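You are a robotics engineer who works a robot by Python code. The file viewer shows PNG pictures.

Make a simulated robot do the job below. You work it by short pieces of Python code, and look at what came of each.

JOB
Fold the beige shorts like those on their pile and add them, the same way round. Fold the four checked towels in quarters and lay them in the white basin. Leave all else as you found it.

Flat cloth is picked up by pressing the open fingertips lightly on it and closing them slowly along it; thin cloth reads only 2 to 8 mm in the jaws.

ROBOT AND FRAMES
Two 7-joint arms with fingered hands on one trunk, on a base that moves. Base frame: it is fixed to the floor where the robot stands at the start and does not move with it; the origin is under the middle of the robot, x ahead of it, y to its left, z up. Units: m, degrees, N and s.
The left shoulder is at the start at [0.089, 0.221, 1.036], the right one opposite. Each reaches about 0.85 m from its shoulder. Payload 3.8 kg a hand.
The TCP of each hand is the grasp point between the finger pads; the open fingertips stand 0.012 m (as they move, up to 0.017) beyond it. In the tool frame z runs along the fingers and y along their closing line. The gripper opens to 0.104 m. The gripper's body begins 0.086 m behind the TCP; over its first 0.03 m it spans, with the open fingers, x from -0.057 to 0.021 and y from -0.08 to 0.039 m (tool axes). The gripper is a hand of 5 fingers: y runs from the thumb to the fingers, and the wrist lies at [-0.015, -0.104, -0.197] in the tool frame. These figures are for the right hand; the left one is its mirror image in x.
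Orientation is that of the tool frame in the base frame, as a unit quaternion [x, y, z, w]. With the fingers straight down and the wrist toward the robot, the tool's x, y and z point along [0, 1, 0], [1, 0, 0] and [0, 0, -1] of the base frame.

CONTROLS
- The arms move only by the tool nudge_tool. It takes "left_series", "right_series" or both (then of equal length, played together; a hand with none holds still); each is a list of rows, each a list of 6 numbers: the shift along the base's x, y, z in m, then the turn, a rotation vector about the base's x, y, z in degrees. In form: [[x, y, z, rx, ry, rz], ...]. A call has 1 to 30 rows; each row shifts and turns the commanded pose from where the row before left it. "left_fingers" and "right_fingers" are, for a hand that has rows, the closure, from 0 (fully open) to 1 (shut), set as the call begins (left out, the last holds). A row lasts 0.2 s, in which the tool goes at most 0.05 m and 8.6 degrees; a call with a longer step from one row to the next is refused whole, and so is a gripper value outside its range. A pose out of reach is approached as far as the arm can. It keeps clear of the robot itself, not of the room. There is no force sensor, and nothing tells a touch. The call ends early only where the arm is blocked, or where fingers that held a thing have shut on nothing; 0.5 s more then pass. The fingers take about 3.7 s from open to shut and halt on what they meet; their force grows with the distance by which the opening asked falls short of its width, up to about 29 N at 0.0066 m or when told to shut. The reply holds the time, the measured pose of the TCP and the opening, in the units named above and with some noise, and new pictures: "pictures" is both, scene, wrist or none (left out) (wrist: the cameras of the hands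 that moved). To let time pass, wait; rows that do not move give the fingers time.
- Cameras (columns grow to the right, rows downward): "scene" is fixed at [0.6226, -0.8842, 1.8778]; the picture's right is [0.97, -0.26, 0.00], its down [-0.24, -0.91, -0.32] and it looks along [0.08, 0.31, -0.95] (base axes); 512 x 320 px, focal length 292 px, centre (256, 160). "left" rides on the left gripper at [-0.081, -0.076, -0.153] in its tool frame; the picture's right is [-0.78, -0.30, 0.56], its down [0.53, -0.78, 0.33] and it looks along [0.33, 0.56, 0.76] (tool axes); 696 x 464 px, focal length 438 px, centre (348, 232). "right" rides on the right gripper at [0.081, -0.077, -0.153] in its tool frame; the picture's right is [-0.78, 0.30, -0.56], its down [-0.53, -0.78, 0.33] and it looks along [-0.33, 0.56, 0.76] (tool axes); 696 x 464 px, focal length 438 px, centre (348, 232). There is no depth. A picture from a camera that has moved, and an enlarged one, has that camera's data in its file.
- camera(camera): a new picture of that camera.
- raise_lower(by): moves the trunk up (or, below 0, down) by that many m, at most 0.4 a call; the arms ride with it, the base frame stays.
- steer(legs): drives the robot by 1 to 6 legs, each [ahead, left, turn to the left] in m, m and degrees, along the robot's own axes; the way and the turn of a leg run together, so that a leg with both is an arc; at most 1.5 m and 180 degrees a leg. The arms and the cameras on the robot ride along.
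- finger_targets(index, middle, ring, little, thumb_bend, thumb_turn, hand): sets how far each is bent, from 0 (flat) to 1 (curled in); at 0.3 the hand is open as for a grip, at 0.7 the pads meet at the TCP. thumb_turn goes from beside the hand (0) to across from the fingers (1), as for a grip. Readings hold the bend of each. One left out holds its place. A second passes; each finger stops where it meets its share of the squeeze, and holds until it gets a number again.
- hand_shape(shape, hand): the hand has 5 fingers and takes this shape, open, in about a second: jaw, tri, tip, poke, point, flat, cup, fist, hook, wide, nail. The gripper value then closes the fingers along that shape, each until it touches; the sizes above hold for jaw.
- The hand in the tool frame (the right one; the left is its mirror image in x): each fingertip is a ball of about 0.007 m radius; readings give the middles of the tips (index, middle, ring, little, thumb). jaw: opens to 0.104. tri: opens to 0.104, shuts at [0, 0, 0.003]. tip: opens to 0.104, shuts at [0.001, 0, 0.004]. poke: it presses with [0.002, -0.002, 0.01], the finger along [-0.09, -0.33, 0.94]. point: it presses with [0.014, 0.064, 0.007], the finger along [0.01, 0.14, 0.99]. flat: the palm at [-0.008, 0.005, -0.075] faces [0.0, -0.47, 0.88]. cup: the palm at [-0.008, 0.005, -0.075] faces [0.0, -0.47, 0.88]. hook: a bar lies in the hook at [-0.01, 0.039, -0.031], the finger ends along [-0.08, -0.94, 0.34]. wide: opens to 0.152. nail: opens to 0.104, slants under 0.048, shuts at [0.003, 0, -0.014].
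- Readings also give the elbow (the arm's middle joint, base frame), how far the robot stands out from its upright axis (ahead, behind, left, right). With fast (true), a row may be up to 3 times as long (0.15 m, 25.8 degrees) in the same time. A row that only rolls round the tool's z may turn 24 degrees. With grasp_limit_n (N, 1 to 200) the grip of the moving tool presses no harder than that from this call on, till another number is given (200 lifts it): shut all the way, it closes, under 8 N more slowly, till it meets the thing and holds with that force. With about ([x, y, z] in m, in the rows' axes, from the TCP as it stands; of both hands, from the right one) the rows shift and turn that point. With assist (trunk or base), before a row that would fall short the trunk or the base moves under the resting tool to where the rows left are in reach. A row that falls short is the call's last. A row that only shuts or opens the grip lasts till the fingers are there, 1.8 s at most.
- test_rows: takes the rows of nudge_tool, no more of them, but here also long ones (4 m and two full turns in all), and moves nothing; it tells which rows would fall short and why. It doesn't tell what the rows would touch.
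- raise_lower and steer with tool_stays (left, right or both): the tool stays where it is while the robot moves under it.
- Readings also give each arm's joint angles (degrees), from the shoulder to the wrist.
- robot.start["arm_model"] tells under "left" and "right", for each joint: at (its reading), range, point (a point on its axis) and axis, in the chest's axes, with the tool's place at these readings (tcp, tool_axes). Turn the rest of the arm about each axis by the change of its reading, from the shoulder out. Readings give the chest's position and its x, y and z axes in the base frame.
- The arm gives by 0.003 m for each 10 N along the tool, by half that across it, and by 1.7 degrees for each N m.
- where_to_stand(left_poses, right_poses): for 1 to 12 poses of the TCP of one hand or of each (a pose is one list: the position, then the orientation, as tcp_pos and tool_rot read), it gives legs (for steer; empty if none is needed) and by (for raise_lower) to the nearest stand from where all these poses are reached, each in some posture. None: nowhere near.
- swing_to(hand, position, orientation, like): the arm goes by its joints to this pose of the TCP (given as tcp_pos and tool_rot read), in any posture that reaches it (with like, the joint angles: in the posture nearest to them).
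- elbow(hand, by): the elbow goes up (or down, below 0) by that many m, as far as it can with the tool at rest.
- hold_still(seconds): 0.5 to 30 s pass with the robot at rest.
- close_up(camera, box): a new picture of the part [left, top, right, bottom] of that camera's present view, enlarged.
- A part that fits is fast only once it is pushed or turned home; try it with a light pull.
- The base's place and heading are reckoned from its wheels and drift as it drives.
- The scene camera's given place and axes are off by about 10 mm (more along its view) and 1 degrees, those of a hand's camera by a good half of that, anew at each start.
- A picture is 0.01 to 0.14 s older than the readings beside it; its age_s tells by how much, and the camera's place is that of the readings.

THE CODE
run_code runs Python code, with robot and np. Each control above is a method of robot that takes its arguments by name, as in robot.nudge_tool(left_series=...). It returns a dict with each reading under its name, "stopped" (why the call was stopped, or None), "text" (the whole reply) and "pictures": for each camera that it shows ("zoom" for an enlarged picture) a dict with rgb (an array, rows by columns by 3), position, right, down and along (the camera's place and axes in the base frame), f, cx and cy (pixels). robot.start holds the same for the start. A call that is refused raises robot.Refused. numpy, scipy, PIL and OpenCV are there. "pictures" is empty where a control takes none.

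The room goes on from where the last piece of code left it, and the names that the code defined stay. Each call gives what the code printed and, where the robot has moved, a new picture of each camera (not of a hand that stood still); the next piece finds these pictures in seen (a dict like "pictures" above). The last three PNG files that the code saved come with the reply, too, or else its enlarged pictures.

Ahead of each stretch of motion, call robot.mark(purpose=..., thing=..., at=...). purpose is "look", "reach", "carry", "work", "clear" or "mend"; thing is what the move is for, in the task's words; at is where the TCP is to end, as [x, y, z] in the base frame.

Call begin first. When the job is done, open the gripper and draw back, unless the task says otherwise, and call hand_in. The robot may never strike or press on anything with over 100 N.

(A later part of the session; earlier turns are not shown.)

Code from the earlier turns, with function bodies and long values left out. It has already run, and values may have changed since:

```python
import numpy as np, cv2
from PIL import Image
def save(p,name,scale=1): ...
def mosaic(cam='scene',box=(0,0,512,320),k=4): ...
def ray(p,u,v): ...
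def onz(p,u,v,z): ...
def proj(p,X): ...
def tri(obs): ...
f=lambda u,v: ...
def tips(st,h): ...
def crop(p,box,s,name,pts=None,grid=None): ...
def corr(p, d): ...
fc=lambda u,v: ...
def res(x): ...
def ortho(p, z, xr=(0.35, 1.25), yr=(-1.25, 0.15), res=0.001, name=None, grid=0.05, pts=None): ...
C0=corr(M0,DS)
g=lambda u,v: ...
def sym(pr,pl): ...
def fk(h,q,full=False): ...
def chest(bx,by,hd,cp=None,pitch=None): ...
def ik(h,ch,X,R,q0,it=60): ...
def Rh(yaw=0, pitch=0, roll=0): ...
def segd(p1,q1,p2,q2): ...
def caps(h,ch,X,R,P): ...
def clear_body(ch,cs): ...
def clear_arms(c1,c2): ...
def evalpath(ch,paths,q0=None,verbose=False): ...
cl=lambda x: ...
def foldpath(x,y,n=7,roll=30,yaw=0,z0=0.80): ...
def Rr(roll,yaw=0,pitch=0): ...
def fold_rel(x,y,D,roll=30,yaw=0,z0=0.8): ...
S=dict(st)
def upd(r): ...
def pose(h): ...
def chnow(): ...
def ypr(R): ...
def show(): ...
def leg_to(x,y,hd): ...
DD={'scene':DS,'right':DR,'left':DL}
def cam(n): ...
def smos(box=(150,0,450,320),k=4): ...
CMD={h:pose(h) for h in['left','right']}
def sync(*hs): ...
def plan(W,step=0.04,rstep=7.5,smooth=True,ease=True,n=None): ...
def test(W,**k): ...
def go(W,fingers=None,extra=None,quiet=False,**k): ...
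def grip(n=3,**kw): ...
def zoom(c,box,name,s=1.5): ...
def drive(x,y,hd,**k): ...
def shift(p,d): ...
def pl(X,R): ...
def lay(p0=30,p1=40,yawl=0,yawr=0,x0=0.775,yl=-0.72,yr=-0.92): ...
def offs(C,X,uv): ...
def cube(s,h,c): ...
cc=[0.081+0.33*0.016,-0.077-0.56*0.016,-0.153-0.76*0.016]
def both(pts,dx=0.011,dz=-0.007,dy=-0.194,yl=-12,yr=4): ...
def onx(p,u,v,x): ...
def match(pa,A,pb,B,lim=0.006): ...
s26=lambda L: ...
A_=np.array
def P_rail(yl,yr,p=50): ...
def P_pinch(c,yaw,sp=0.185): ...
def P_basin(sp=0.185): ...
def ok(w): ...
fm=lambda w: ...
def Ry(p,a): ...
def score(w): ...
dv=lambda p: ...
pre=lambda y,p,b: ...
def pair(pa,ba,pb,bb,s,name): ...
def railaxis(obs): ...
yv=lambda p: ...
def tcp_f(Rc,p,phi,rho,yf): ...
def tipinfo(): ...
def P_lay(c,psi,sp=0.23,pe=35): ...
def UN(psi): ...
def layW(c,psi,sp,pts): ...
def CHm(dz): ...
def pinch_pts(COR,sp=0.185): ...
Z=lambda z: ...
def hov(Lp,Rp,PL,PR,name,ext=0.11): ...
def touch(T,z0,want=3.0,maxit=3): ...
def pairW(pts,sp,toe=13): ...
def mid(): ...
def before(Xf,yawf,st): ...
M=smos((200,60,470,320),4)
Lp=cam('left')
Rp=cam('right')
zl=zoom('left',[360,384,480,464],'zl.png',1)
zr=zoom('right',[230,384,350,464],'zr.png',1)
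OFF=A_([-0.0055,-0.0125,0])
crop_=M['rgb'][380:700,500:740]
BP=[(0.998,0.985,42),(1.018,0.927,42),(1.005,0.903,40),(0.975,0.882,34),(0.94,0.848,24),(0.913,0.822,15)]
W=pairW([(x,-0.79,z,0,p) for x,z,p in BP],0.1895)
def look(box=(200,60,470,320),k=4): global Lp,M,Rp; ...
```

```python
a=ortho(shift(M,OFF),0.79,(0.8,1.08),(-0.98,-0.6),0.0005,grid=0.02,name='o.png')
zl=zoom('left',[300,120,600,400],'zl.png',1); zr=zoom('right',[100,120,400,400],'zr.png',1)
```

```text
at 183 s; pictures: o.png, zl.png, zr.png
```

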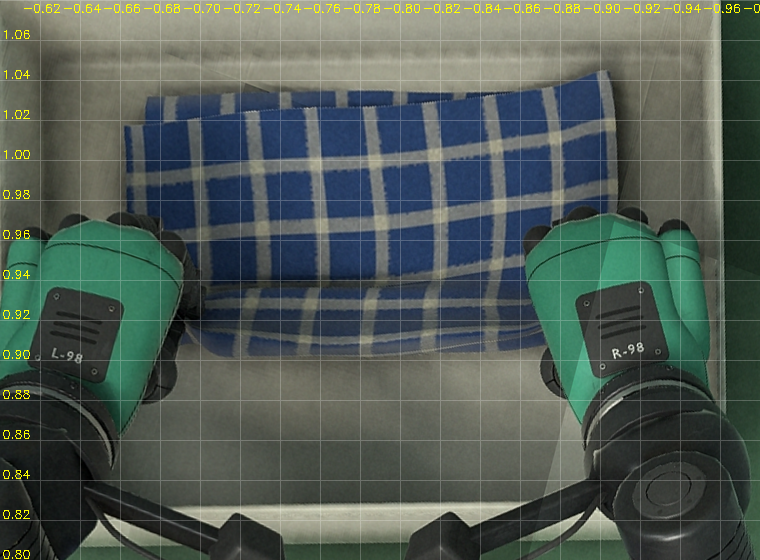

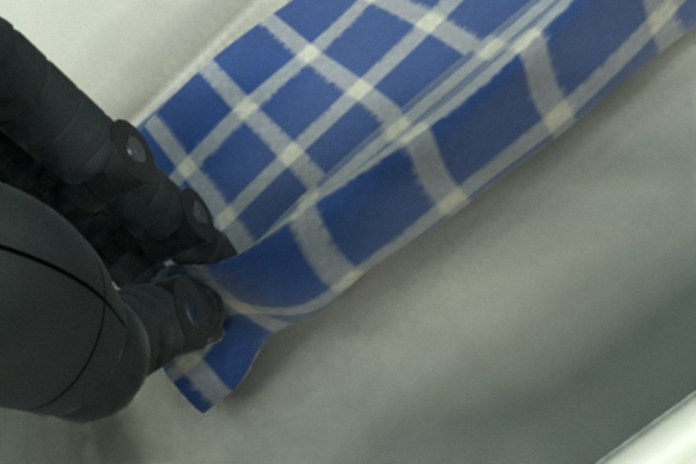

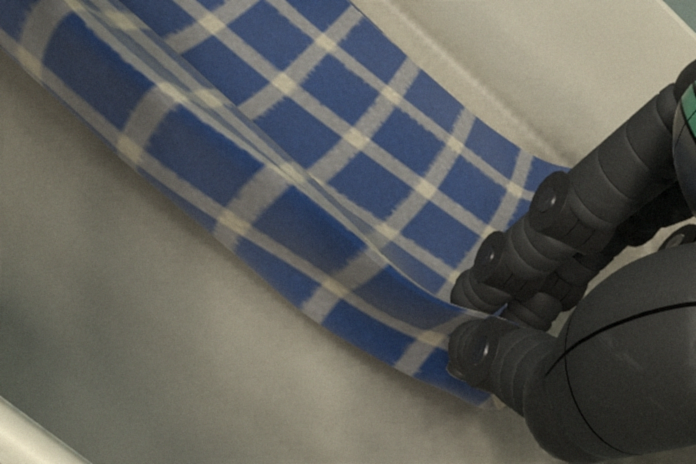

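```python
W=pairW([(0.891,-0.79,0.818,0,9)],0.1895); go(W,step=0.012)
robot.mark(purpose='clear',thing='blue checked towel',at=[0.88,-0.79,0.93])
grip(n=2,left=0.66,right=0.66)
W=pairW([(0.879,-0.79,0.826,0,4),(0.876,-0.79,0.85,0,4),(0.876,-0.79,0.93,0,14)],0.1895); go(W,step=0.025)
look((270,130,420,280),6)
```

```text
left [ 0.8893 -0.6955  0.826 ] d(mm) [-1.7 -0.2  1. ] ypr [-13.    9.    0.2] w 0.0 bend [0.67, 0.7, 0.71, 0.72, 0.7, 1.0]
right [ 0.8912 -0.8832  0.8178] d(mm) [ 0.2  1.6 -0.2] ypr [13.2  9.4  0.4] w 0.0 bend [0.69, 0.71, 0.72, 0.72, 0.68, 1.0]
left [ 0.8904 -0.695   0.8258] d(mm) [-0.6  0.3  0.8] w 0.0355 bend [0.56, 0.56, 0.56, 0.57, 0.57, 1.0] t 186.3
right [ 0.8903 -0.8846  0.8184] d(mm) [-0.7  0.1  0.4] w 0.0367 bend [0.56, 0.56, 0.56, 0.57, 0.56, 1.0] t 186.3
left [ 0.8757 -0.6948  0.9377] d(mm) [-0.3  0.5  0.7] ypr [-12.7  13.8  -0. ] w 0.0355 bend [0.56, 0.56, 0.56, 0.57, 0.57, 1.0]
right [ 0.8754 -0.8847  0.9307] d(mm) [-0.6  0.   0.7] ypr [13.1 14.1  0. ] w 0.0367 bend [0.56, 0.56, 0.56, 0.57, 0.56, 1.0]
at 188 s; pictures: scene, right, left, m.png
```

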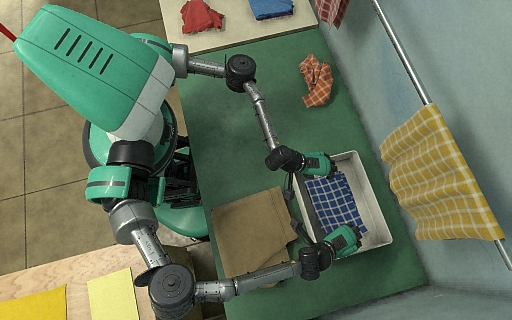

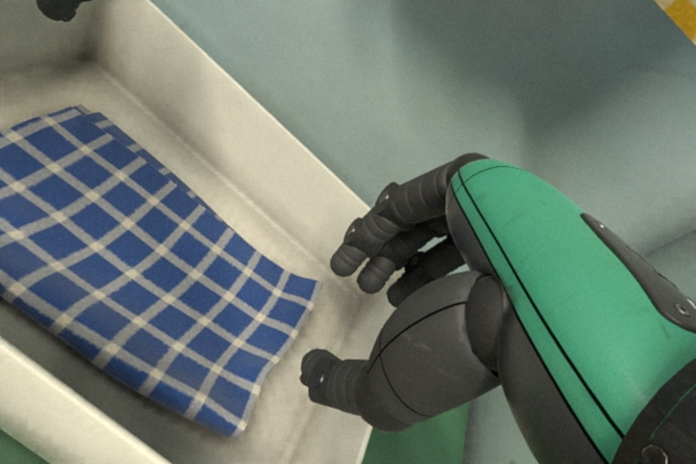

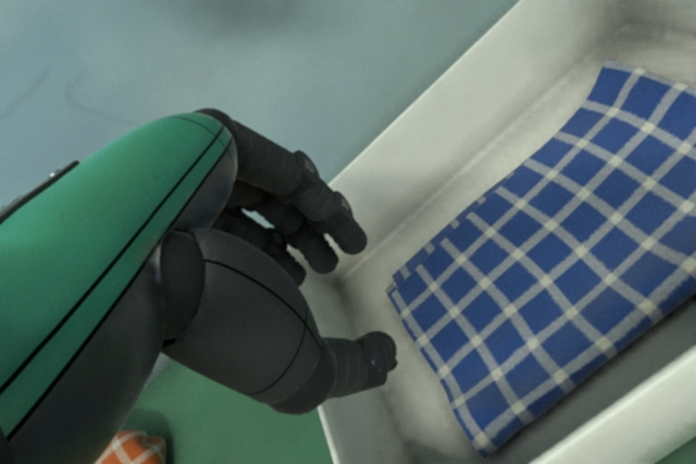

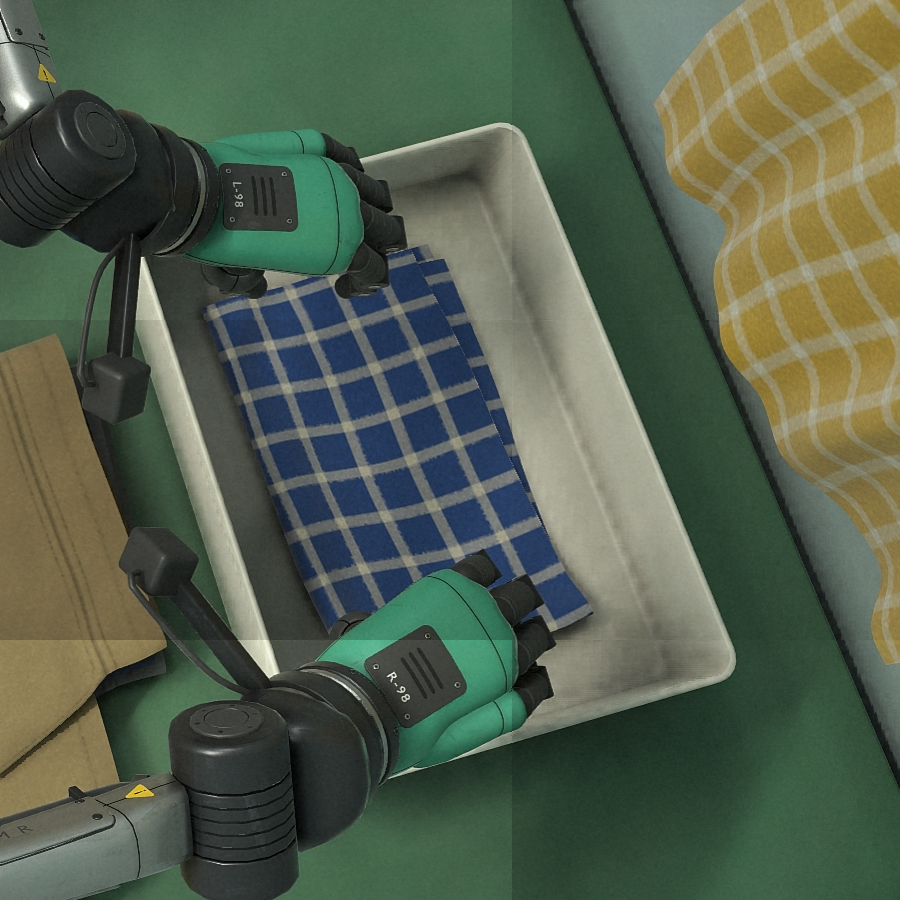

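```python
ortho(shift(M,OFF),0.79,(0.8,1.08),(-0.98,-0.6),0.0005,grid=0.02,name='o.png')
q0={h:S[h+'_joint angles'] for h in CMD}
def PY(pL,aL,pR,aR,yl=-0.711,yr=-0.943):
    return {'left':[(A_([1.022,yl,1.345])-0.06*dv(pL),Ry(pL,aL)),(A_([1.022,yl,1.345])-0.008*dv(pL),Ry(pL,aL))],
            'right':[(A_([1.032,yr,1.328])-0.06*dv(pR),Ry(pR,aR)),(A_([1.032,yr,1.328])-0.008*dv(pR),Ry(pR,aR))]}
for st in[(0.31,-0.409,-16.2),(0.33,-0.44,-16),(0.35,-0.46,-16),(0.35,-0.46,-10)]:
  for dz in(0.06,0.11,0.16,0.22):
    out=[]
    for h in('left','right'):
      for p,a in((45,0),(55,0),(65,0),(55,-10),(55,10)):
        P=PY(p,a,p,a); w=evalpath(chest(*st,*CHm(dz)),{h:P[h]},q0)
        out.append('%3d/%2d'%(w['err']*1000,w['elb']))
      out.append('|')
    print(st,dz,' '.join(out))
print(Ry(55,10)[:,2],Ry(55,-10)[:,2])
```

```text
(0.31, -0.409, -16.2) 0.06 133/20  89/22 164/ 3 130/ 3 159/20 |  43/22  33/ 3   5/16   5/15  25/21 |
(0.31, -0.409, -16.2) 0.11 120/20 163/ 4  47/22 112/ 3 133/20 |  29/20  25/ 5   2/11   0/17  16/20 |
(0.31, -0.409, -16.2) 0.16 124/ 8 170/ 3  21/26  69/ 9 177/ 8 |  21/21  24/ 3   6/17   0/20  12/20 |
(0.31, -0.409, -16.2) 0.22 130/ 8  65/19 139/ 6   0/21 183/ 8 |  39/ 3  18/ 5   5/16   0/27  37/ 3 |
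(0.33, -0.44, -16) 0.06  66/24  28/20   0/31   0/36  44/23 |  19/ 6   0/31   0/44  15/54  12/ 3 |
(0.33, -0.44, -16) 0.11 135/ 3   1/21   0/37   0/43 176/ 3 |   5/ 6   0/37   0/46  32/60   2/13 |
(0.33, -0.44, -16) 0.16  49/16   0/28   0/38   0/46 107/15 |   0/12   0/38   0/45   0/49   2/11 |
(0.33, -0.44, -16) 0.22  13/19   0/36   0/41   0/51  23/28 |   0/29   0/42   0/46   0/51   0/19 |
(0.35, -0.46, -16) 0.06  81/ 8   0/38   0/50   0/52  54/20 |   0/31   0/49   0/58 137/68   0/37 |
(0.35, -0.46, -16) 0.11   0/30   0/46   0/54   0/58  20/22 |   0/40   0/53   0/60  14/70   0/42 |
(0.35, -0.46, -16) 0.16   0/37   0/49   0/55   0/60   0/29 |   0/44   0/54   0/59   0/61   0/43 |
(0.35, -0.46, -16) 0.22   0/46   0/53   0/57   0/64   0/36 |   0/49   0/57   0/60   0/64   0/46 |
(0.35, -0.46, -10) 0.06  37/25  24/29   0/37   0/40 218/ 3 |  10/49   2/58   0/66 197/77   0/49 |
(0.35, -0.46, -10) 0.11 122/12   0/30   0/42   0/47 139/18 |  11/57   8/62   0/68   0/68   0/53 |
(0.35, -0.46, -10) 0.16  24/27   0/36   0/44   0/51  73/29 |   0/55   0/63   0/68   0/70   0/54 |
(0.35, -0.46, -10) 0.22   0/31   0/42   0/46   0/55  26/37 |   4/59   0/66   0/68   0/72   0/57 |
[ 0.80670728  0.17364818 -0.56486252] [ 0.80670728 -0.17364818 -0.56486252]
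at 188 s; pictures: o.png
```

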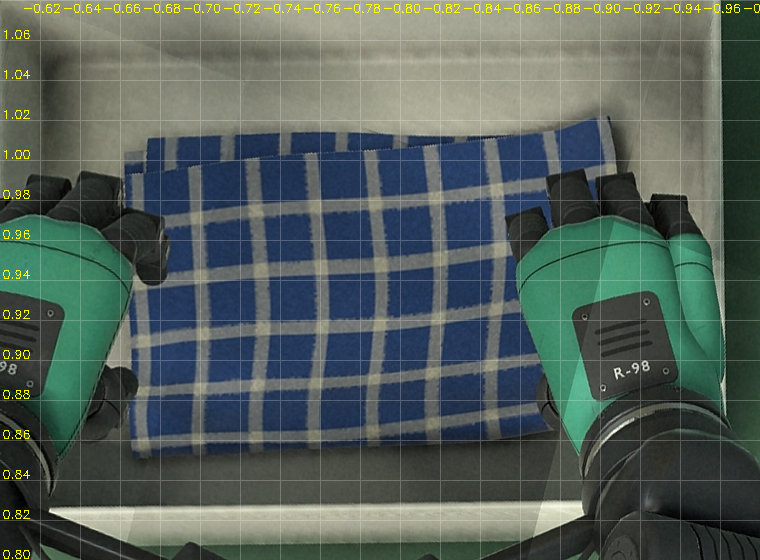

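```python
STY=(0.342,-0.447,-16)
W={'left':[(A_([0.865,-0.685,1.08]),Rh(-8,32)),(A_([0.872,-0.673,1.278]),Rh(0,54))],
   'right':[(A_([0.868,-0.895,1.07]),Rh(8,32)),(A_([0.88,-0.905,1.262]),Rh(0,54))]}
r=test(W)
```

```text
rows 10 | every row is in reach
{'err': 0.022, 'body': 0.138, 'arms': 0.04, 'elb': 79.027, 'zmin': 1.081, 'lim': 1.0}
at 188 s; pictures: scene
```

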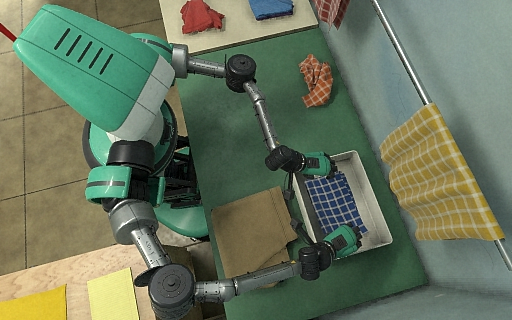

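```python
robot.mark(purpose='reach',thing='yellow checked towel on the rail',at=[1.02,-0.71,1.345])
go(W,fingers={'left':0.74,'right':0.74}); show()
LY0=cam('left');RY0=cam('right')
upd(robot.raise_lower(by=0.14)); sync(); show()
```

```text
left [ 0.8711 -0.6724  1.2793] d(mm) [-0.9  0.6  1.3] ypr [ 0.3 53.9 -0.1] w 0.0264 bend [0.6, 0.59, 0.59, 0.6, 0.6, 1.0]
right [ 0.8792 -0.9046  1.2626] d(mm) [-0.8  0.4  0.6] ypr [ 0.3 54.1  0.1] w 0.0266 bend [0.6, 0.6, 0.59, 0.6, 0.6, 1.0]
t 191.1 base [0.3099, -0.4088, -16.2] chest [0.3358, -0.4191, 1.1136] trunk [-0.189, 0.268]
  left [ 0.8711 -0.6724  1.2793] ypr [ 0.3 53.9 -0.1] w 0.0264 q [130.8, -3.7, -87.8, 74.1, 27.2, -96.7, 82.0] elb [0.662, -0.3339, 1.2519]
  right [ 0.8792 -0.9046  1.2626] ypr [ 0.3 54.1  0.1] w 0.0266 q [167.4, 57.1, -148.0, 89.4, -52.8, 3.4, 172.8] elb [0.332, -0.8949, 1.2539]
STOPPED: the arm was blocked (the scanner: something stands in the trunk's way); the commanded pose is now the measured one
t 191.7 base [0.3099, -0.4089, -16.2] chest [0.3351, -0.4191, 1.1153] trunk [-0.19, 0.267]
  left [ 0.8702 -0.6724  1.2803] ypr [ 0.1 53.8 -0.1] w 0.0264 q [129.3, -3.7, -86.2, 74.2, 25.2, -97.4, 80.9] elb [0.664, -0.3351, 1.2482]
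  right [ 0.8787 -0.9048  1.2642] ypr [ 0.3 54.1  0.1] w 0.0266 q [167.3, 57.2, -147.9, 89.4, -52.8, 3.5, 172.8] elb [0.332, -0.895, 1.2558]
at 192 s; pictures: scene, right, left
```

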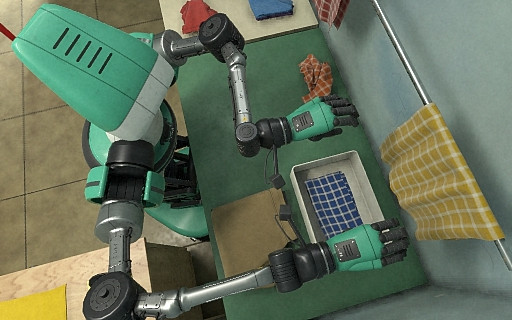

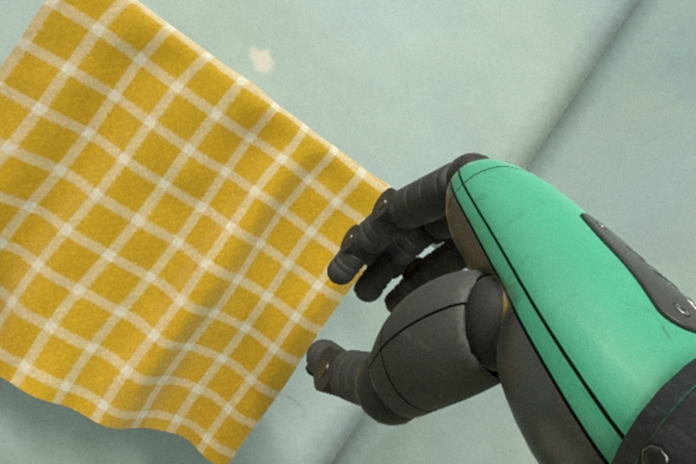

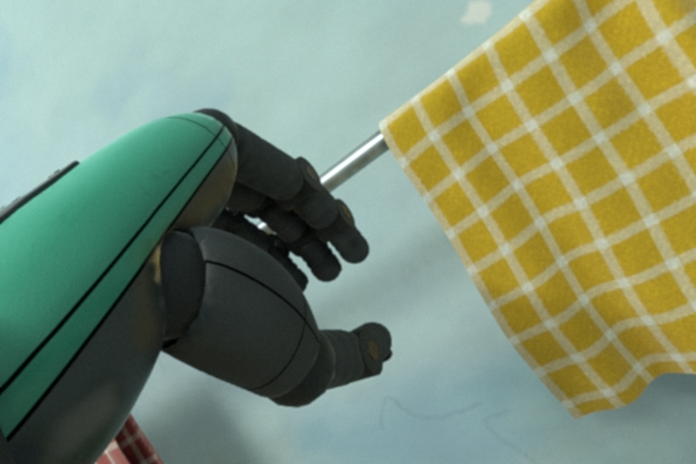

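```python
K=smos((110,90,250,260),6); save(K,'m.png'); print(K['rgb'].shape)
print(S.get('stands out'))
print([k for k in robot.start.keys()])
```

```text
(1020, 840, 3)
[0.71, 0.35, 0.34, 0.53]
['stopped', 'text', 'time', 'left_tcp_pos', 'left_tool_rot', 'left_width', 'left_shape', 'left_bend', 'left_fingertips', 'left_joint angles', 'left_elbow', 'right_tcp_pos', 'right_tool_rot', 'right_width', 'right_shape', 'right_bend', 'right_fingertips', 'right_joint angles', 'right_elbow', 'trunk travel left (down, up)', 'robot x, y, heading', 'stands out', 'chest position', 'chest axes', 'pictures', 'arm_model']
at 192 s; pictures: m.png
```

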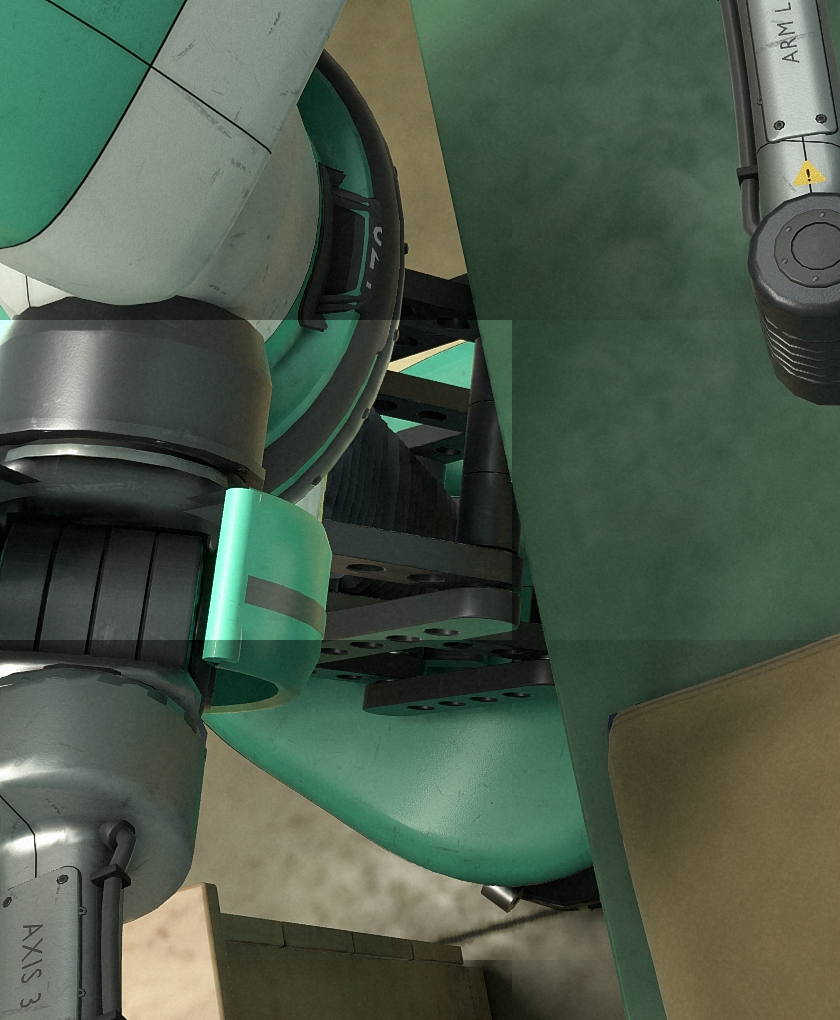

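```python
def rel(X,b):
    u,n=UN(b[2]); d=X+OFF-A_([b[0],b[1],0]); return round(d@u,3),round(d@n,3)
Mo=dict(K); 
for z in(0.55,0.6,0.65,0.7,0.75):
    uL=((680/4+0-110)*6,(318/4+40-90)*6)
    print(z,'left end',rel(onz(K,*uL,z),(0.2205,-0.2887,-17.8)),'right end',rel(onz(K,492,590,z),(0.3099,-0.4089,-16.2)),'waist',rel(onz(K,405,250,z+0.25),(0.3099,-0.4089,-16.2)))
PP=PY(55,0,55,0); 
for a in(0,-10):
    PP=PY(55,a,55,a)
    print(robot.where_to_stand(left_poses=[pl(*w) for w in PP['left']],right_poses=[pl(*w) for w in PP['right']])['text'])
    r=test(PP)
```

```text
0.55 left end (np.float64(0.081), np.float64(0.179)) right end (np.float64(0.112), np.float64(-0.081)) waist (np.float64(0.091), np.float64(0.092))
0.6 left end (np.float64(0.099), np.float64(0.155)) right end (np.float64(0.124), np.float64(-0.093)) waist (np.float64(0.106), np.float64(0.07))
0.65 left end (np.float64(0.117), np.float64(0.131)) right end (np.float64(0.136), np.float64(-0.104)) waist (np.float64(0.122), np.float64(0.048))
0.7 left end (np.float64(0.135), np.float64(0.107)) right end (np.float64(0.148), np.float64(-0.115)) waist (np.float64(0.138), np.float64(0.026))
0.75 left end (np.float64(0.153), np.float64(0.083)) right end (np.float64(0.16), np.float64(-0.127)) waist (np.float64(0.154), np.float64(0.004))
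legs: None
by: None
rows 7 | left hand would fall short: row 4, 5, 6 (row 4: the arm would meet the robot's body; short by 0.022 m and 0.0 degrees; no clear posture reaches the last pose from here; it does with the base 0.071 m ahead and -0.071 to the left; with assist the robot looks for a place from which the rows are in reach) / right hand would fall short: row 6, 7 (row 6: the arm is stretched; short by 0.021 m and 0.0 degrees; no clear posture reaches the last pose from here; it does with the base 0.1 m ahead and 0.0 to the left; with assist the robot looks for a place from which the rows are in reach)
{'err': 0.015, 'body': 0.094, 'arms': 9.0, 'elb': 66.957, 'zmin': 1.25, 'lim': 1.0}
legs: None
by: None
rows 7 | left hand would fall short: row 6 (row 6: joint 2 at its end (1 is at the shoulder); short by 0.032 m and 0.0 degrees; the last pose is in reach with the trunk moved by 0.1 m; with assist the robot looks for a place from which the rows are in reach)
{'err': 0.046, 'body': 0.095, 'arms': 9.0, 'elb': 68.175, 'zmin': 1.25, 'lim': 1.0}
at 192 s; pictures: scene
```

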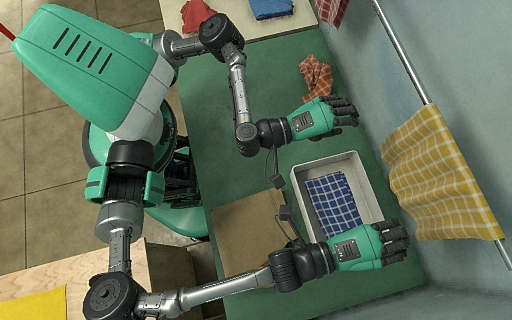

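```python
import re
def t1(W,**k):
    rows,poses=plan(W,**k)
    return robot.test_rows(**{h+'_series':rows[h].tolist() for h in rows})['text']
for h in('left','right'):
  for p in(45,55,65,75):
    for a in(-5,-12,-20,-28):
        PP=PY(p,a,p,a,yl=-0.708)
        t=t1({h:PP[h]})
        m=re.search(r'row \d+: (.*?); short by ([\d.]+) m and ([\d.]+) degrees; ([^;]*)',t)
        print(h,p,a,'OK' if 'every row' in t else (m.groups() if m else t))
```

```text
left 45 -5 ("the arm would meet the robot's body", '0.003', '0.0', 'no clear posture reaches the last pose from here')
left 45 -12 ('joint 2 at its end (1 is at the shoulder)', '0.016', '2.0', 'the last pose is in reach with the trunk moved by 0.2 m')
left 45 -20 ('joint 2 at its end (1 is at the shoulder)', '0.012', '2.0', 'the last pose is in reach with the trunk moved by 0.05 m')
left 45 -28 OK
left 55 -5 ('joint 2 at its end (1 is at the shoulder)', '0.026', '1.0', 'no clear posture reaches the last pose from here')
left 55 -12 ('joint 2 at its end (1 is at the shoulder)', '0.004', '0.0', 'the last pose is in reach with the trunk moved by 0.05 m')
left 55 -20 OK
left 55 -28 OK
left 65 -5 ('joint 2 at its end (1 is at the shoulder)', '0.01', '0.0', 'the last pose is in reach with the trunk moved by 0.05 m')
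left 65 -12 OK
left 65 -20 OK
left 65 -28 OK
left 75 -5 OK
left 75 -12 OK
left 75 -20 OK
left 75 -28 OK
right 45 -5 ('the arm is stretched', '0.021', '2.0', 'no clear posture reaches the last pose from here')
right 45 -12 ('the arm is stretched', '0.011', '1.0', 'no clear posture reaches the last pose from here')
right 45 -20 ('the arm is stretched', '0.026', '0.0', 'the last pose is in reach with the trunk moved by 0.1 m')
right 45 -28 ('joint 3, 7 at its end (1 is at the shoulder)', '0.017', '5.0', 'the last pose is in reach with the trunk moved by 0.05 m')
right 55 -5 ('the arm is stretched', '0.02', '0.0', 'the last pose is in reach with the trunk moved by 0.1 m')
right 55 -12 OK
right 55 -20 ('joint 3, 7 at its end (1 is at the shoulder)', '0.024', '5.0', 'another posture of the arm reaches the last pose')
right 55 -28 ('joint 3, 7 at its end (1 is at the shoulder)', '0.032', '5.0', 'another posture of the arm reaches the last pose')
right 65 -5 OK
right 65 -12 OK
right 65 -20 ('joint 3, 7 at its end (1 is at the shoulder)', '0.01', '2.0', 'another posture of the arm reaches the last pose')
right 65 -28 ('joint 3, 7 at its end (1 is at the shoulder)', '0.038', '7.0', 'another posture of the arm reaches the last pose')
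right 75 -5 OK
right 75 -12 OK
right 75 -20 ('joint 3, 7 at its end (1 is at the shoulder)', '0.022', '5.0', 'another posture of the arm reaches the last pose')
right 75 -28 ('joint 3, 7 at its end (1 is at the shoulder)', '0.009', '2.0', 'another posture of the arm reaches the last pose')
at 192 s; pictures: scene
```

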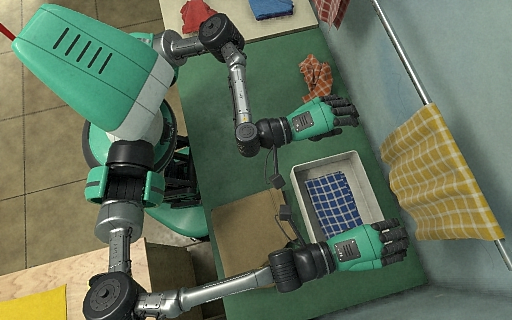

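```python
LY0=cam('left');RY0=cam('right')
a=np.hstack([ortho_x for ortho_x in []]) if False else None
def orthox(p,x,yr,zr,res=0.0004,grid=0.02,pts=None):
    ys=np.arange(yr[1],yr[0],-res); zs=np.arange(zr[1],zr[0],-res)
    Zz,Y=np.meshgrid(zs,ys,indexing='ij'); P=np.stack([np.full_like(Y,x),Y,Zz],-1)
    uv=proj(p,P).astype(np.float32)
    im=cv2.remap(np.asarray(p['rgb']).astype(np.uint8),uv[...,0]-.5,uv[...,1]-.5,cv2.INTER_CUBIC).copy()
    ov=im.copy()
    for z in np.arange(np.ceil(zr[0]/grid)*grid,zr[1],grid):
        r=int(round((zr[1]-z)/res)); cv2.line(ov,(0,r),(im.shape[1],r),(0,0,0),1)
        for o in(im,ov): cv2.putText(o,'%.2f'%z,(2,r-2),0,0.4,(0,0,255),1)
    for y in np.arange(np.ceil(yr[0]/grid)*grid,yr[1],grid):
        c=int(round((yr[1]-y)/res)); cv2.line(ov,(c,0),(c,im.shape[0]),(0,0,0),1)
        for o in(im,ov): cv2.putText(o,'%.2f'%y,(c-18,12),0,0.4,(0,0,255),1)
    im=cv2.addWeighted(im,.8,ov,.2,0)
    if pts is not None:
        for q in pts: cv2.circle(im,(int((yr[1]-q[1])/res),int((zr[1]-q[2])/res)),3,(255,0,0),-1)
    return im
Image.fromarray(np.hstack([orthox(LY0,1.02,(-0.86,-0.62),(1.06,1.38)),orthox(RY0,1.025,(-1.0,-0.74),(1.06,1.38))])).save('o.png')
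zl0=zoom('left',[300,40,480,200],'zl.png',1); zr0=zoom('right',[240,70,420,230],'zr.png',1)
```

```text
at 192 s; pictures: o.png, zl.png, zr.png
```

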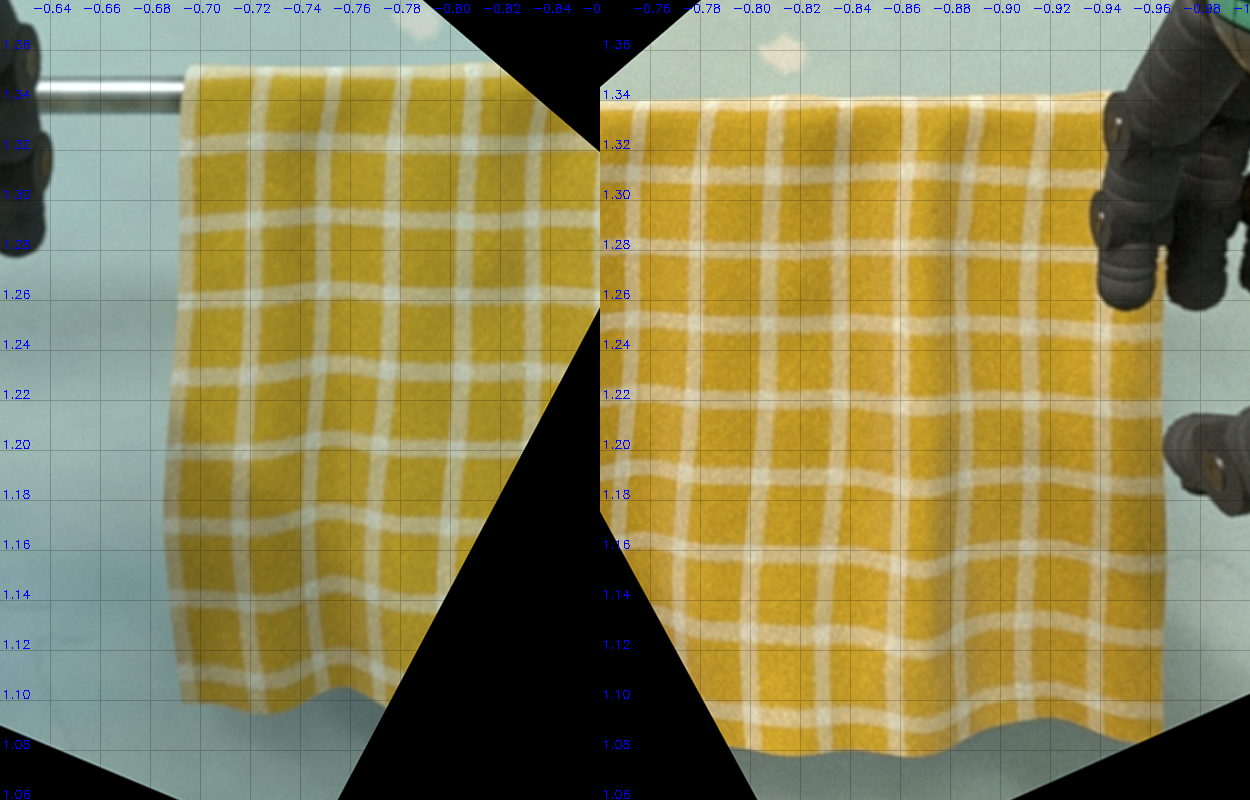

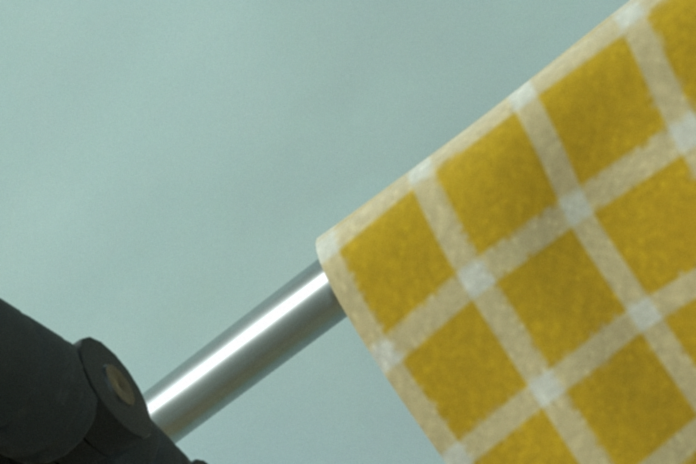

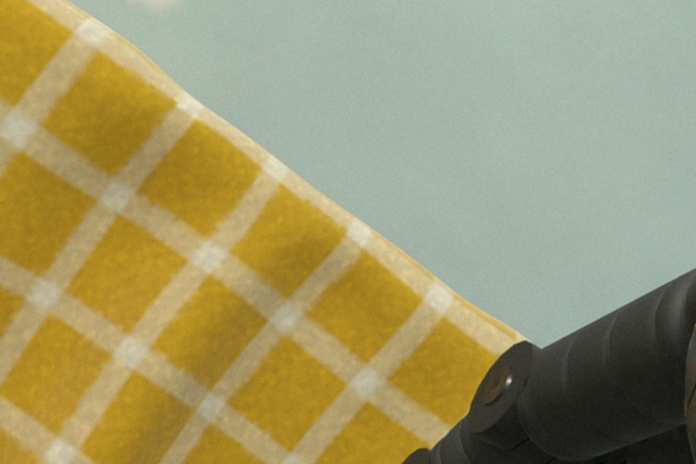

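```python
P=A_([1.03,-0.69,1.12]); cand=[]
for k,v in list(globals().items()):
    if isinstance(v,dict) and 'rgb' in v and 'position' in v:
        d=P-np.array(v['position'])
        if d@np.array(v['along'])>0.05:
            uv=proj(v,P); h,w=np.asarray(v['rgb']).shape[:2]
            if 0<uv[0]<w and 0<uv[1]<h: print(k,np.round(v['position'],2),uv.round(0),(w,h),round(v['f'])); cand.append(k)
```

```text
S0 [ 0.62 -0.88  1.88] [379. 149.] (512, 320) 292
Zr [ 0.62 -0.88  1.88] [361. 170.] (512, 320) 334
M0 [ 0.62 -0.88  1.88] [1518.  595.] (2048, 1280) 1168
C0 [ 0.62 -0.88  1.87] [1543.  593.] (2048, 1280) 1168
C3 [ 0.62 -0.88  1.87] [943. 593.] (1200, 1280) 1168
L6 [ 0.58 -0.75  1.19] [279. 126.] (696, 464) 438
C6 [ 0.62 -0.88  1.87] [1143.  353.] (1200, 1040) 1168
L7 [ 0.37 -0.74  1.07] [177.  15.] (696, 464) 438
Zl [ 0.37 -0.74  1.07] [357.  31.] (696, 464) 883
L6m [ 0.59 -0.75  1.19] [282. 125.] (696, 464) 438
R8 [ 0.65 -0.73  1.08] [575.  34.] (696, 464) 438
R9 [ 0.66 -0.6   1.25] [358. 274.] (696, 464) 438
R13 [ 0.63 -0.52  1.5 ] [224. 409.] (696, 464) 438
R14 [ 0.51 -0.43  1.4 ] [385. 379.] (696, 464) 438
M [ 0.62 -0.88  1.87] [695. 110.] (900, 900) 1753
LY0 [ 0.71 -0.75  1.3 ] [553. 389.] (696, 464) 438
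at 192 s; pictures: none, as the robot has not moved
```

```python
ims=[]
for k in['R9','R13','R14']:
    v=globals()[k]; uv=proj(v,A_([1.03,-0.69,1.15])); u,w=int(uv[0]),int(uv[1])
    im=Image.fromarray(np.asarray(v['rgb']).astype(np.uint8)).crop((u-70,w-70,u+70,w+70)).resize((560,560),Image.BICUBIC); ims.append(np.array(im))
Image.fromarray(np.hstack(ims)).save('c.png')
z=zoom('scene',[395,215,455,255],'z.png',1.5) if 'scene' in DD else save(robot.close_up(camera='scene',box=[400,210,480,260])['pictures']['zoom'],'z.png',2)
```

```text
at 192 s; pictures: c.png, z.png
```

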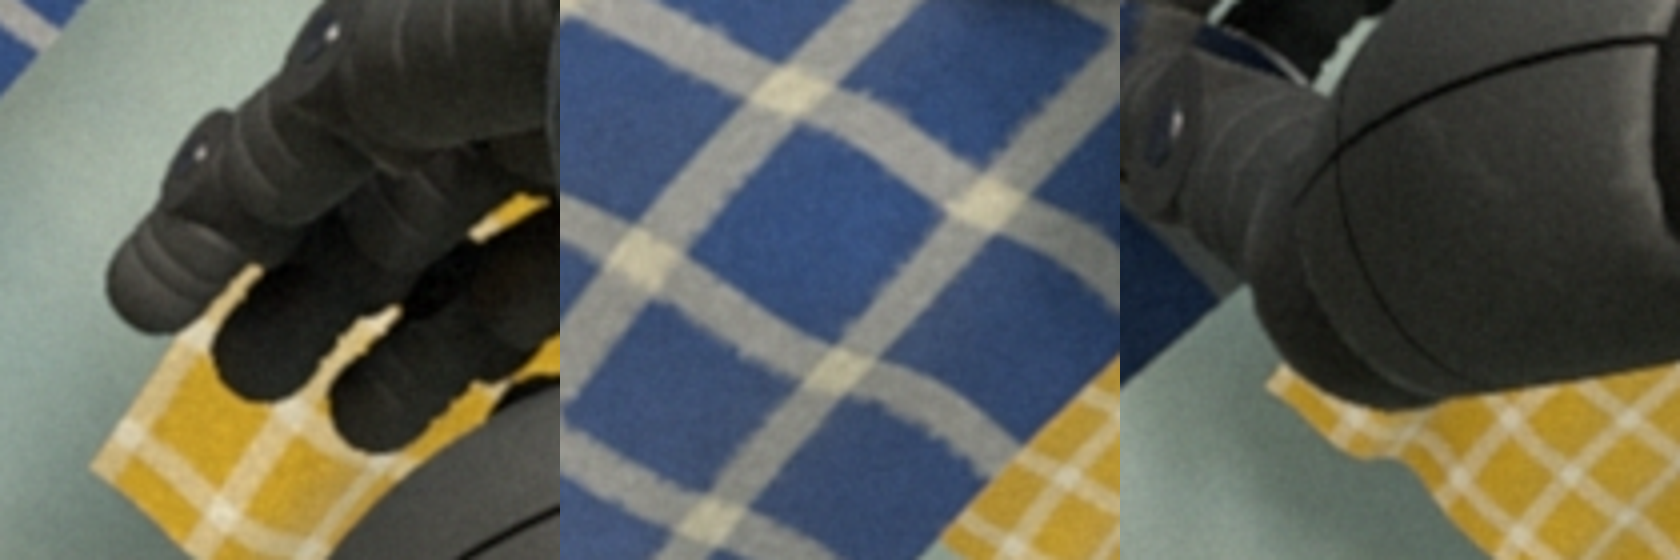

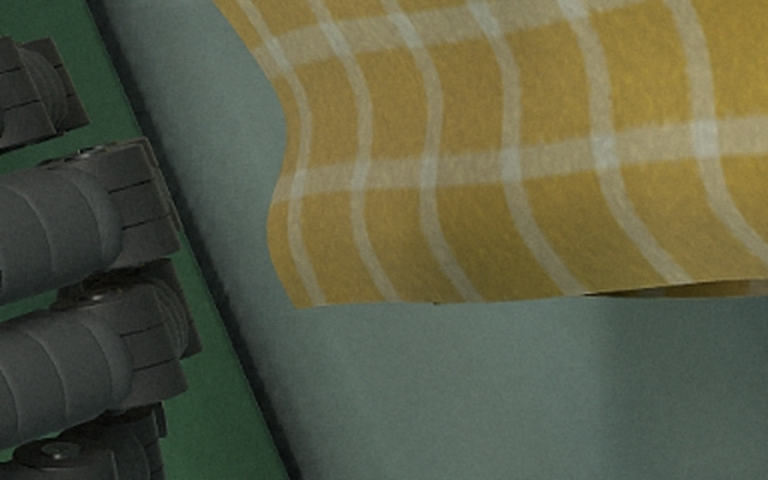

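```python
RLo,RRo=Ry(70,-9),Ry(70,-5)
RL=A_([1.027,-0.717,1.3435]); RR=A_([1.033,-0.942,1.329])
W={'left':[(A_([0.92,-0.693,1.345]),Ry(64,-6)),(RL-0.055*RLo[:,2],RLo)],'right':[(A_([0.925,-0.925,1.33]),Ry(64,-3)),(RR-0.055*RRo[:,2],RRo)]}
Wt={h:W[h]+[(c-0.004*R[:,2],R)] for h,c,R in(('left',RL,RLo),('right',RR,RRo))}
print(t1(Wt))
if 'every row' in t1(Wt):
    go(W,step=0.03); show()
    LY1=cam('left');RY1=cam('right')
```

```text
every row is in reach
left fingertips at the last pose, as now bent (base frame): [[1.034, -0.724, 1.364], [1.037, -0.707, 1.363], [1.035, -0.69, 1.363], [1.027, -0.674, 1.368], [1.02, -0.718, 1.323]]
right fingertips at the last pose, as now bent (base frame): [[1.042, -0.937, 1.347], [1.041, -0.954, 1.348], [1.036, -0.969, 1.35], [1.024, -0.984, 1.357], [1.026, -0.944, 1.309]]
left [ 0.9766 -0.7086  1.3616] d(mm) [ 0.6 -0.2 -0.5] ypr [ 0.4 70.1 -9.2] w 0.0264 bend [0.6, 0.59, 0.6, 0.6, 0.6, 1.0]
right [ 0.9821 -0.9375  1.349 ] d(mm) [ 0.6 -0.3  1.3] ypr [ 1.2 70.  -6.1] w 0.0266 bend [0.6, 0.6, 0.59, 0.6, 0.6, 1.0]
t 194.3 base [0.3099, -0.4088, -16.2] chest [0.335, -0.419, 1.1157] trunk [-0.19, 0.267]
  left [ 0.9766 -0.7086  1.3616] ypr [ 0.4 70.1 -9.2] w 0.0264 q [127.0, -10.3, -89.0, 45.8, 9.3, -65.3, 84.4] elb [0.6541, -0.3671, 1.2341]
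  right [ 0.9821 -0.9375  1.349 ] ypr [ 1.2 70.  -6.1] w 0.0266 q [127.6, 44.7, -99.2, 55.4, -39.9, 2.4, 138.4] elb [0.4562, -0.877, 1.2081]
at 194 s; pictures: scene, right, left
```

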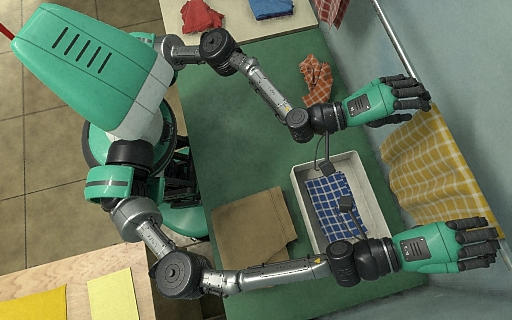

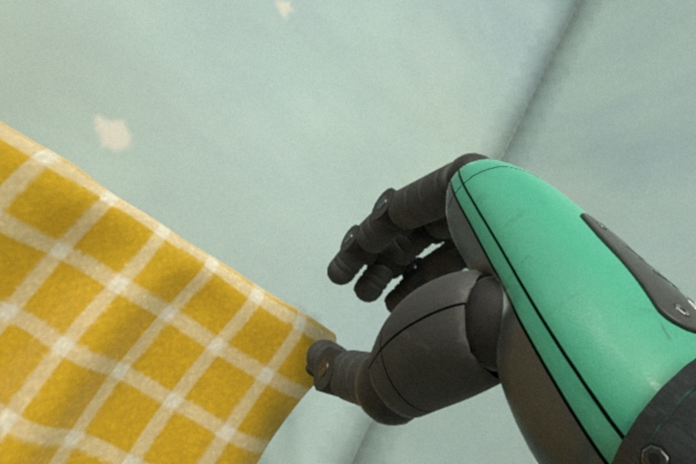

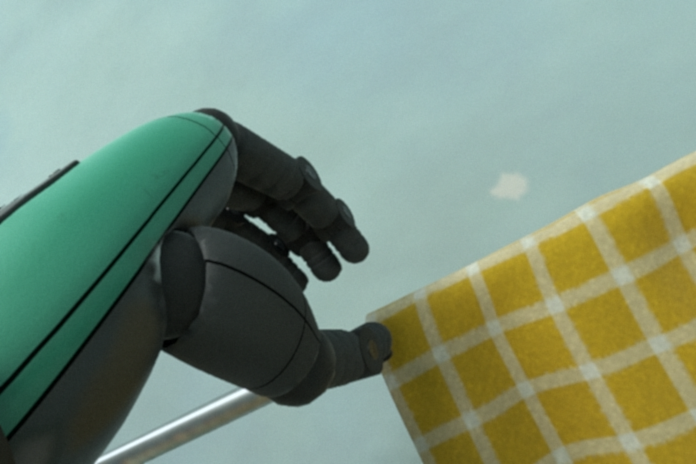

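```python
zl1=zoom('left',[350,250,530,410],'zl.png',1); zr1=zoom('right',[170,230,350,390],'zr.png',1); zl2=zoom('left',[110,370,290,464],'z.png',1)
```

```text
at 194 s; pictures: zl.png, zr.png, z.png
```

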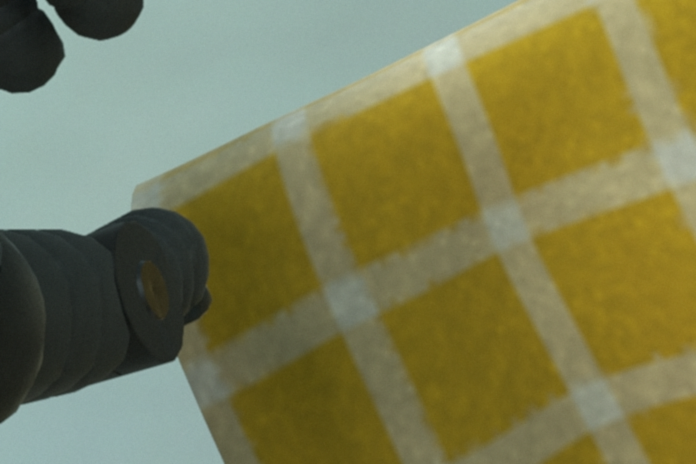

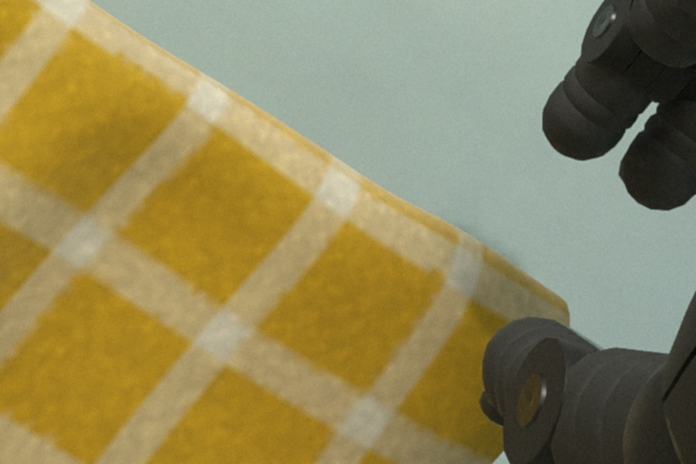

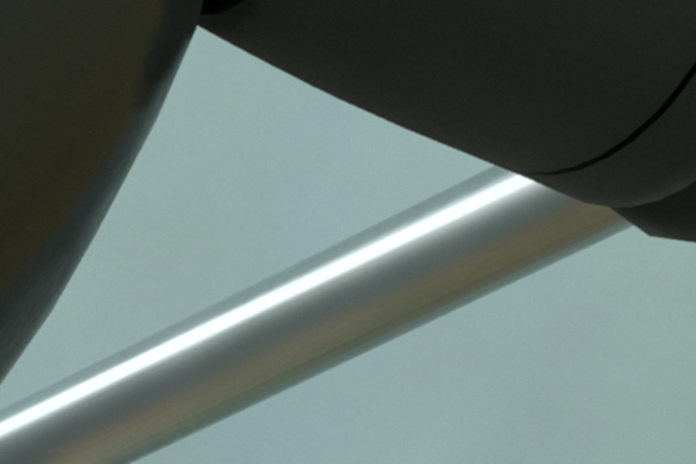

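```python
for n,a,b in[('top2',(422,172),(290,128)),('2nd2',(476,278),(350,301)),('top3',(523,96),(443,54)),('2nd3',(574,207),(504,224)),('3rd3',(643,314),(595,404)),('2nd1',(386,355),(208,380))]:
    X,e=tri([(zl0,*a),(zl1,*b)]); print('L',n,X.round(4),e)
for n,a,b in[('top9',(438,299),(338,190)),('top8',(360,233),(207,100)),('2nd9',(366,382),(220,336)),('2nd8',(286,317),(82,243))]:
    X,e=tri([(zr0,*a),(zr1,*b)]); print('R',n,X.round(4),e)
print(railaxis([(zl0,315,263,1),(zl0,343,317,-1),(zl0,150,392,1),(zl0,178,441,-1),(zl2,490,169,1),(zl2,630,227,-1),(zl2,200,312,1),(zl2,300,383,-1)]))
print('Ledge',onx(zl1,134,190,1.025).round(4),'Redge',onx(zr1,568,312,1.032).round(4),onx(zr1,464,268,1.028).round(4))
for x in(1.02,1.03,1.04): print(x,'sil L',onx(zl1,280,116,x).round(4),'sil R',onx(zr1,480,240,x).round(4))
```

```text
L top2 [ 1.024  -0.7257  1.3522] [0. 0.]
L 2nd2 [ 1.0146 -0.7231  1.3232] [0.0002 0.0002]
L top3 [ 1.0254 -0.7542  1.3521] [0.0002 0.0002]
L 2nd3 [ 1.0206 -0.7498  1.3237] [0.0003 0.0003]
L 3rd3 [ 1.0197 -0.7491  1.2942] [0.0003 0.0003]
L 2nd1 [ 1.0176 -0.695   1.3208] [0.0002 0.0002]
R top9 [ 1.0419 -0.9211  1.3393] [0.0016 0.0016]
R top8 [ 1.0185 -0.8873  1.3384] [0.0019 0.0019]
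R 2nd9 [ 1.024  -0.9122  1.3085] [0.002 0.002]
R 2nd8 [ 1.0185 -0.884   1.3105] [0.0018 0.0018]
(array([1.0257, 1.3427, 0.0077]), array([ 0.0001,  0.0005, -0.0006, -0.0001,  0.0003, -0.0001,  0.0002,
       -0.0002]))
Ledge [ 1.025  -0.6953  1.3546] Redge [ 1.032  -0.9693  1.3419] [ 1.028  -0.9434  1.3382]
1.02 sil L [ 1.02   -0.7257  1.3545] sil R [ 1.02   -0.9395  1.3434]
1.03 sil L [ 1.03   -0.7242  1.3551] sil R [ 1.03   -0.9442  1.3441]
1.04 sil L [ 1.04   -0.7226  1.3557] sil R [ 1.04   -0.9488  1.3449]
at 194 s; pictures: none, as the robot has not moved
```

```python
RL=A_([1.0257,-0.719,1.3427]); RR=A_([1.030,-0.944,1.3315])
RH={'left':(RL,RLo),'right':(RR,RRo)}
def tipinfo():
    for h,(Rc,R) in RH.items():
        T=tips(S,h)-Rc; d=(pose(h)[0]-CMD[h][0]); zz=R[:,2].copy(); zz[1]=0; zz/=np.linalg.norm(zz); yy=A_([-zz[2],0,zz[0]])
        print(h,'tips y,z mm',[(round(float(t@yy)*1e3,1),round(float(t@zz)*1e3,1)) for t in T[[0,1,2,4]]],'defl y,z',round(d@yy*1e3,1),round(d@zz*1e3,1))
def atd(d): return {h:[(Rc-d*R[:,2],R)] for h,(Rc,R) in RH.items()}
W={h:[(Rc-0.025*R[:,2],R),(Rc-0.0105*R[:,2],R)] for h,(Rc,R) in RH.items()}
go(W,step=0.012); tipinfo()
zl=zoom('left',[270,200,470,400],'zl.png',1); zr=zoom('right',[226,200,426,400],'zr.png',1)
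```

```text
left [ 1.0162 -0.7178  1.3462] d(mm) [ 0.2 -0.4 -0. ] ypr [ 0.3 70.  -9. ] w 0.0264 bend [0.6, 0.59, 0.6, 0.6, 0.6, 1.0]
right [ 1.02   -0.9432  1.3349] d(mm) [-0.2 -0.1 -0.2] ypr [ 1.  69.9 -5.6] w 0.0266 bend [0.6, 0.6, 0.59, 0.6, 0.6, 1.0]
left tips y,z mm [(22.1, -7.3), (21.1, -5.0), (20.5, -6.0), (-22.1, -6.9)] defl y,z 0.0 0.2
right tips y,z mm [(19.4, -5.6), (20.5, -7.5), (20.5, -12.3), (-21.3, -7.3)] defl y,z -0.2 -0.1
at 197 s; pictures: scene, right, left, zl.png, zr.png
```

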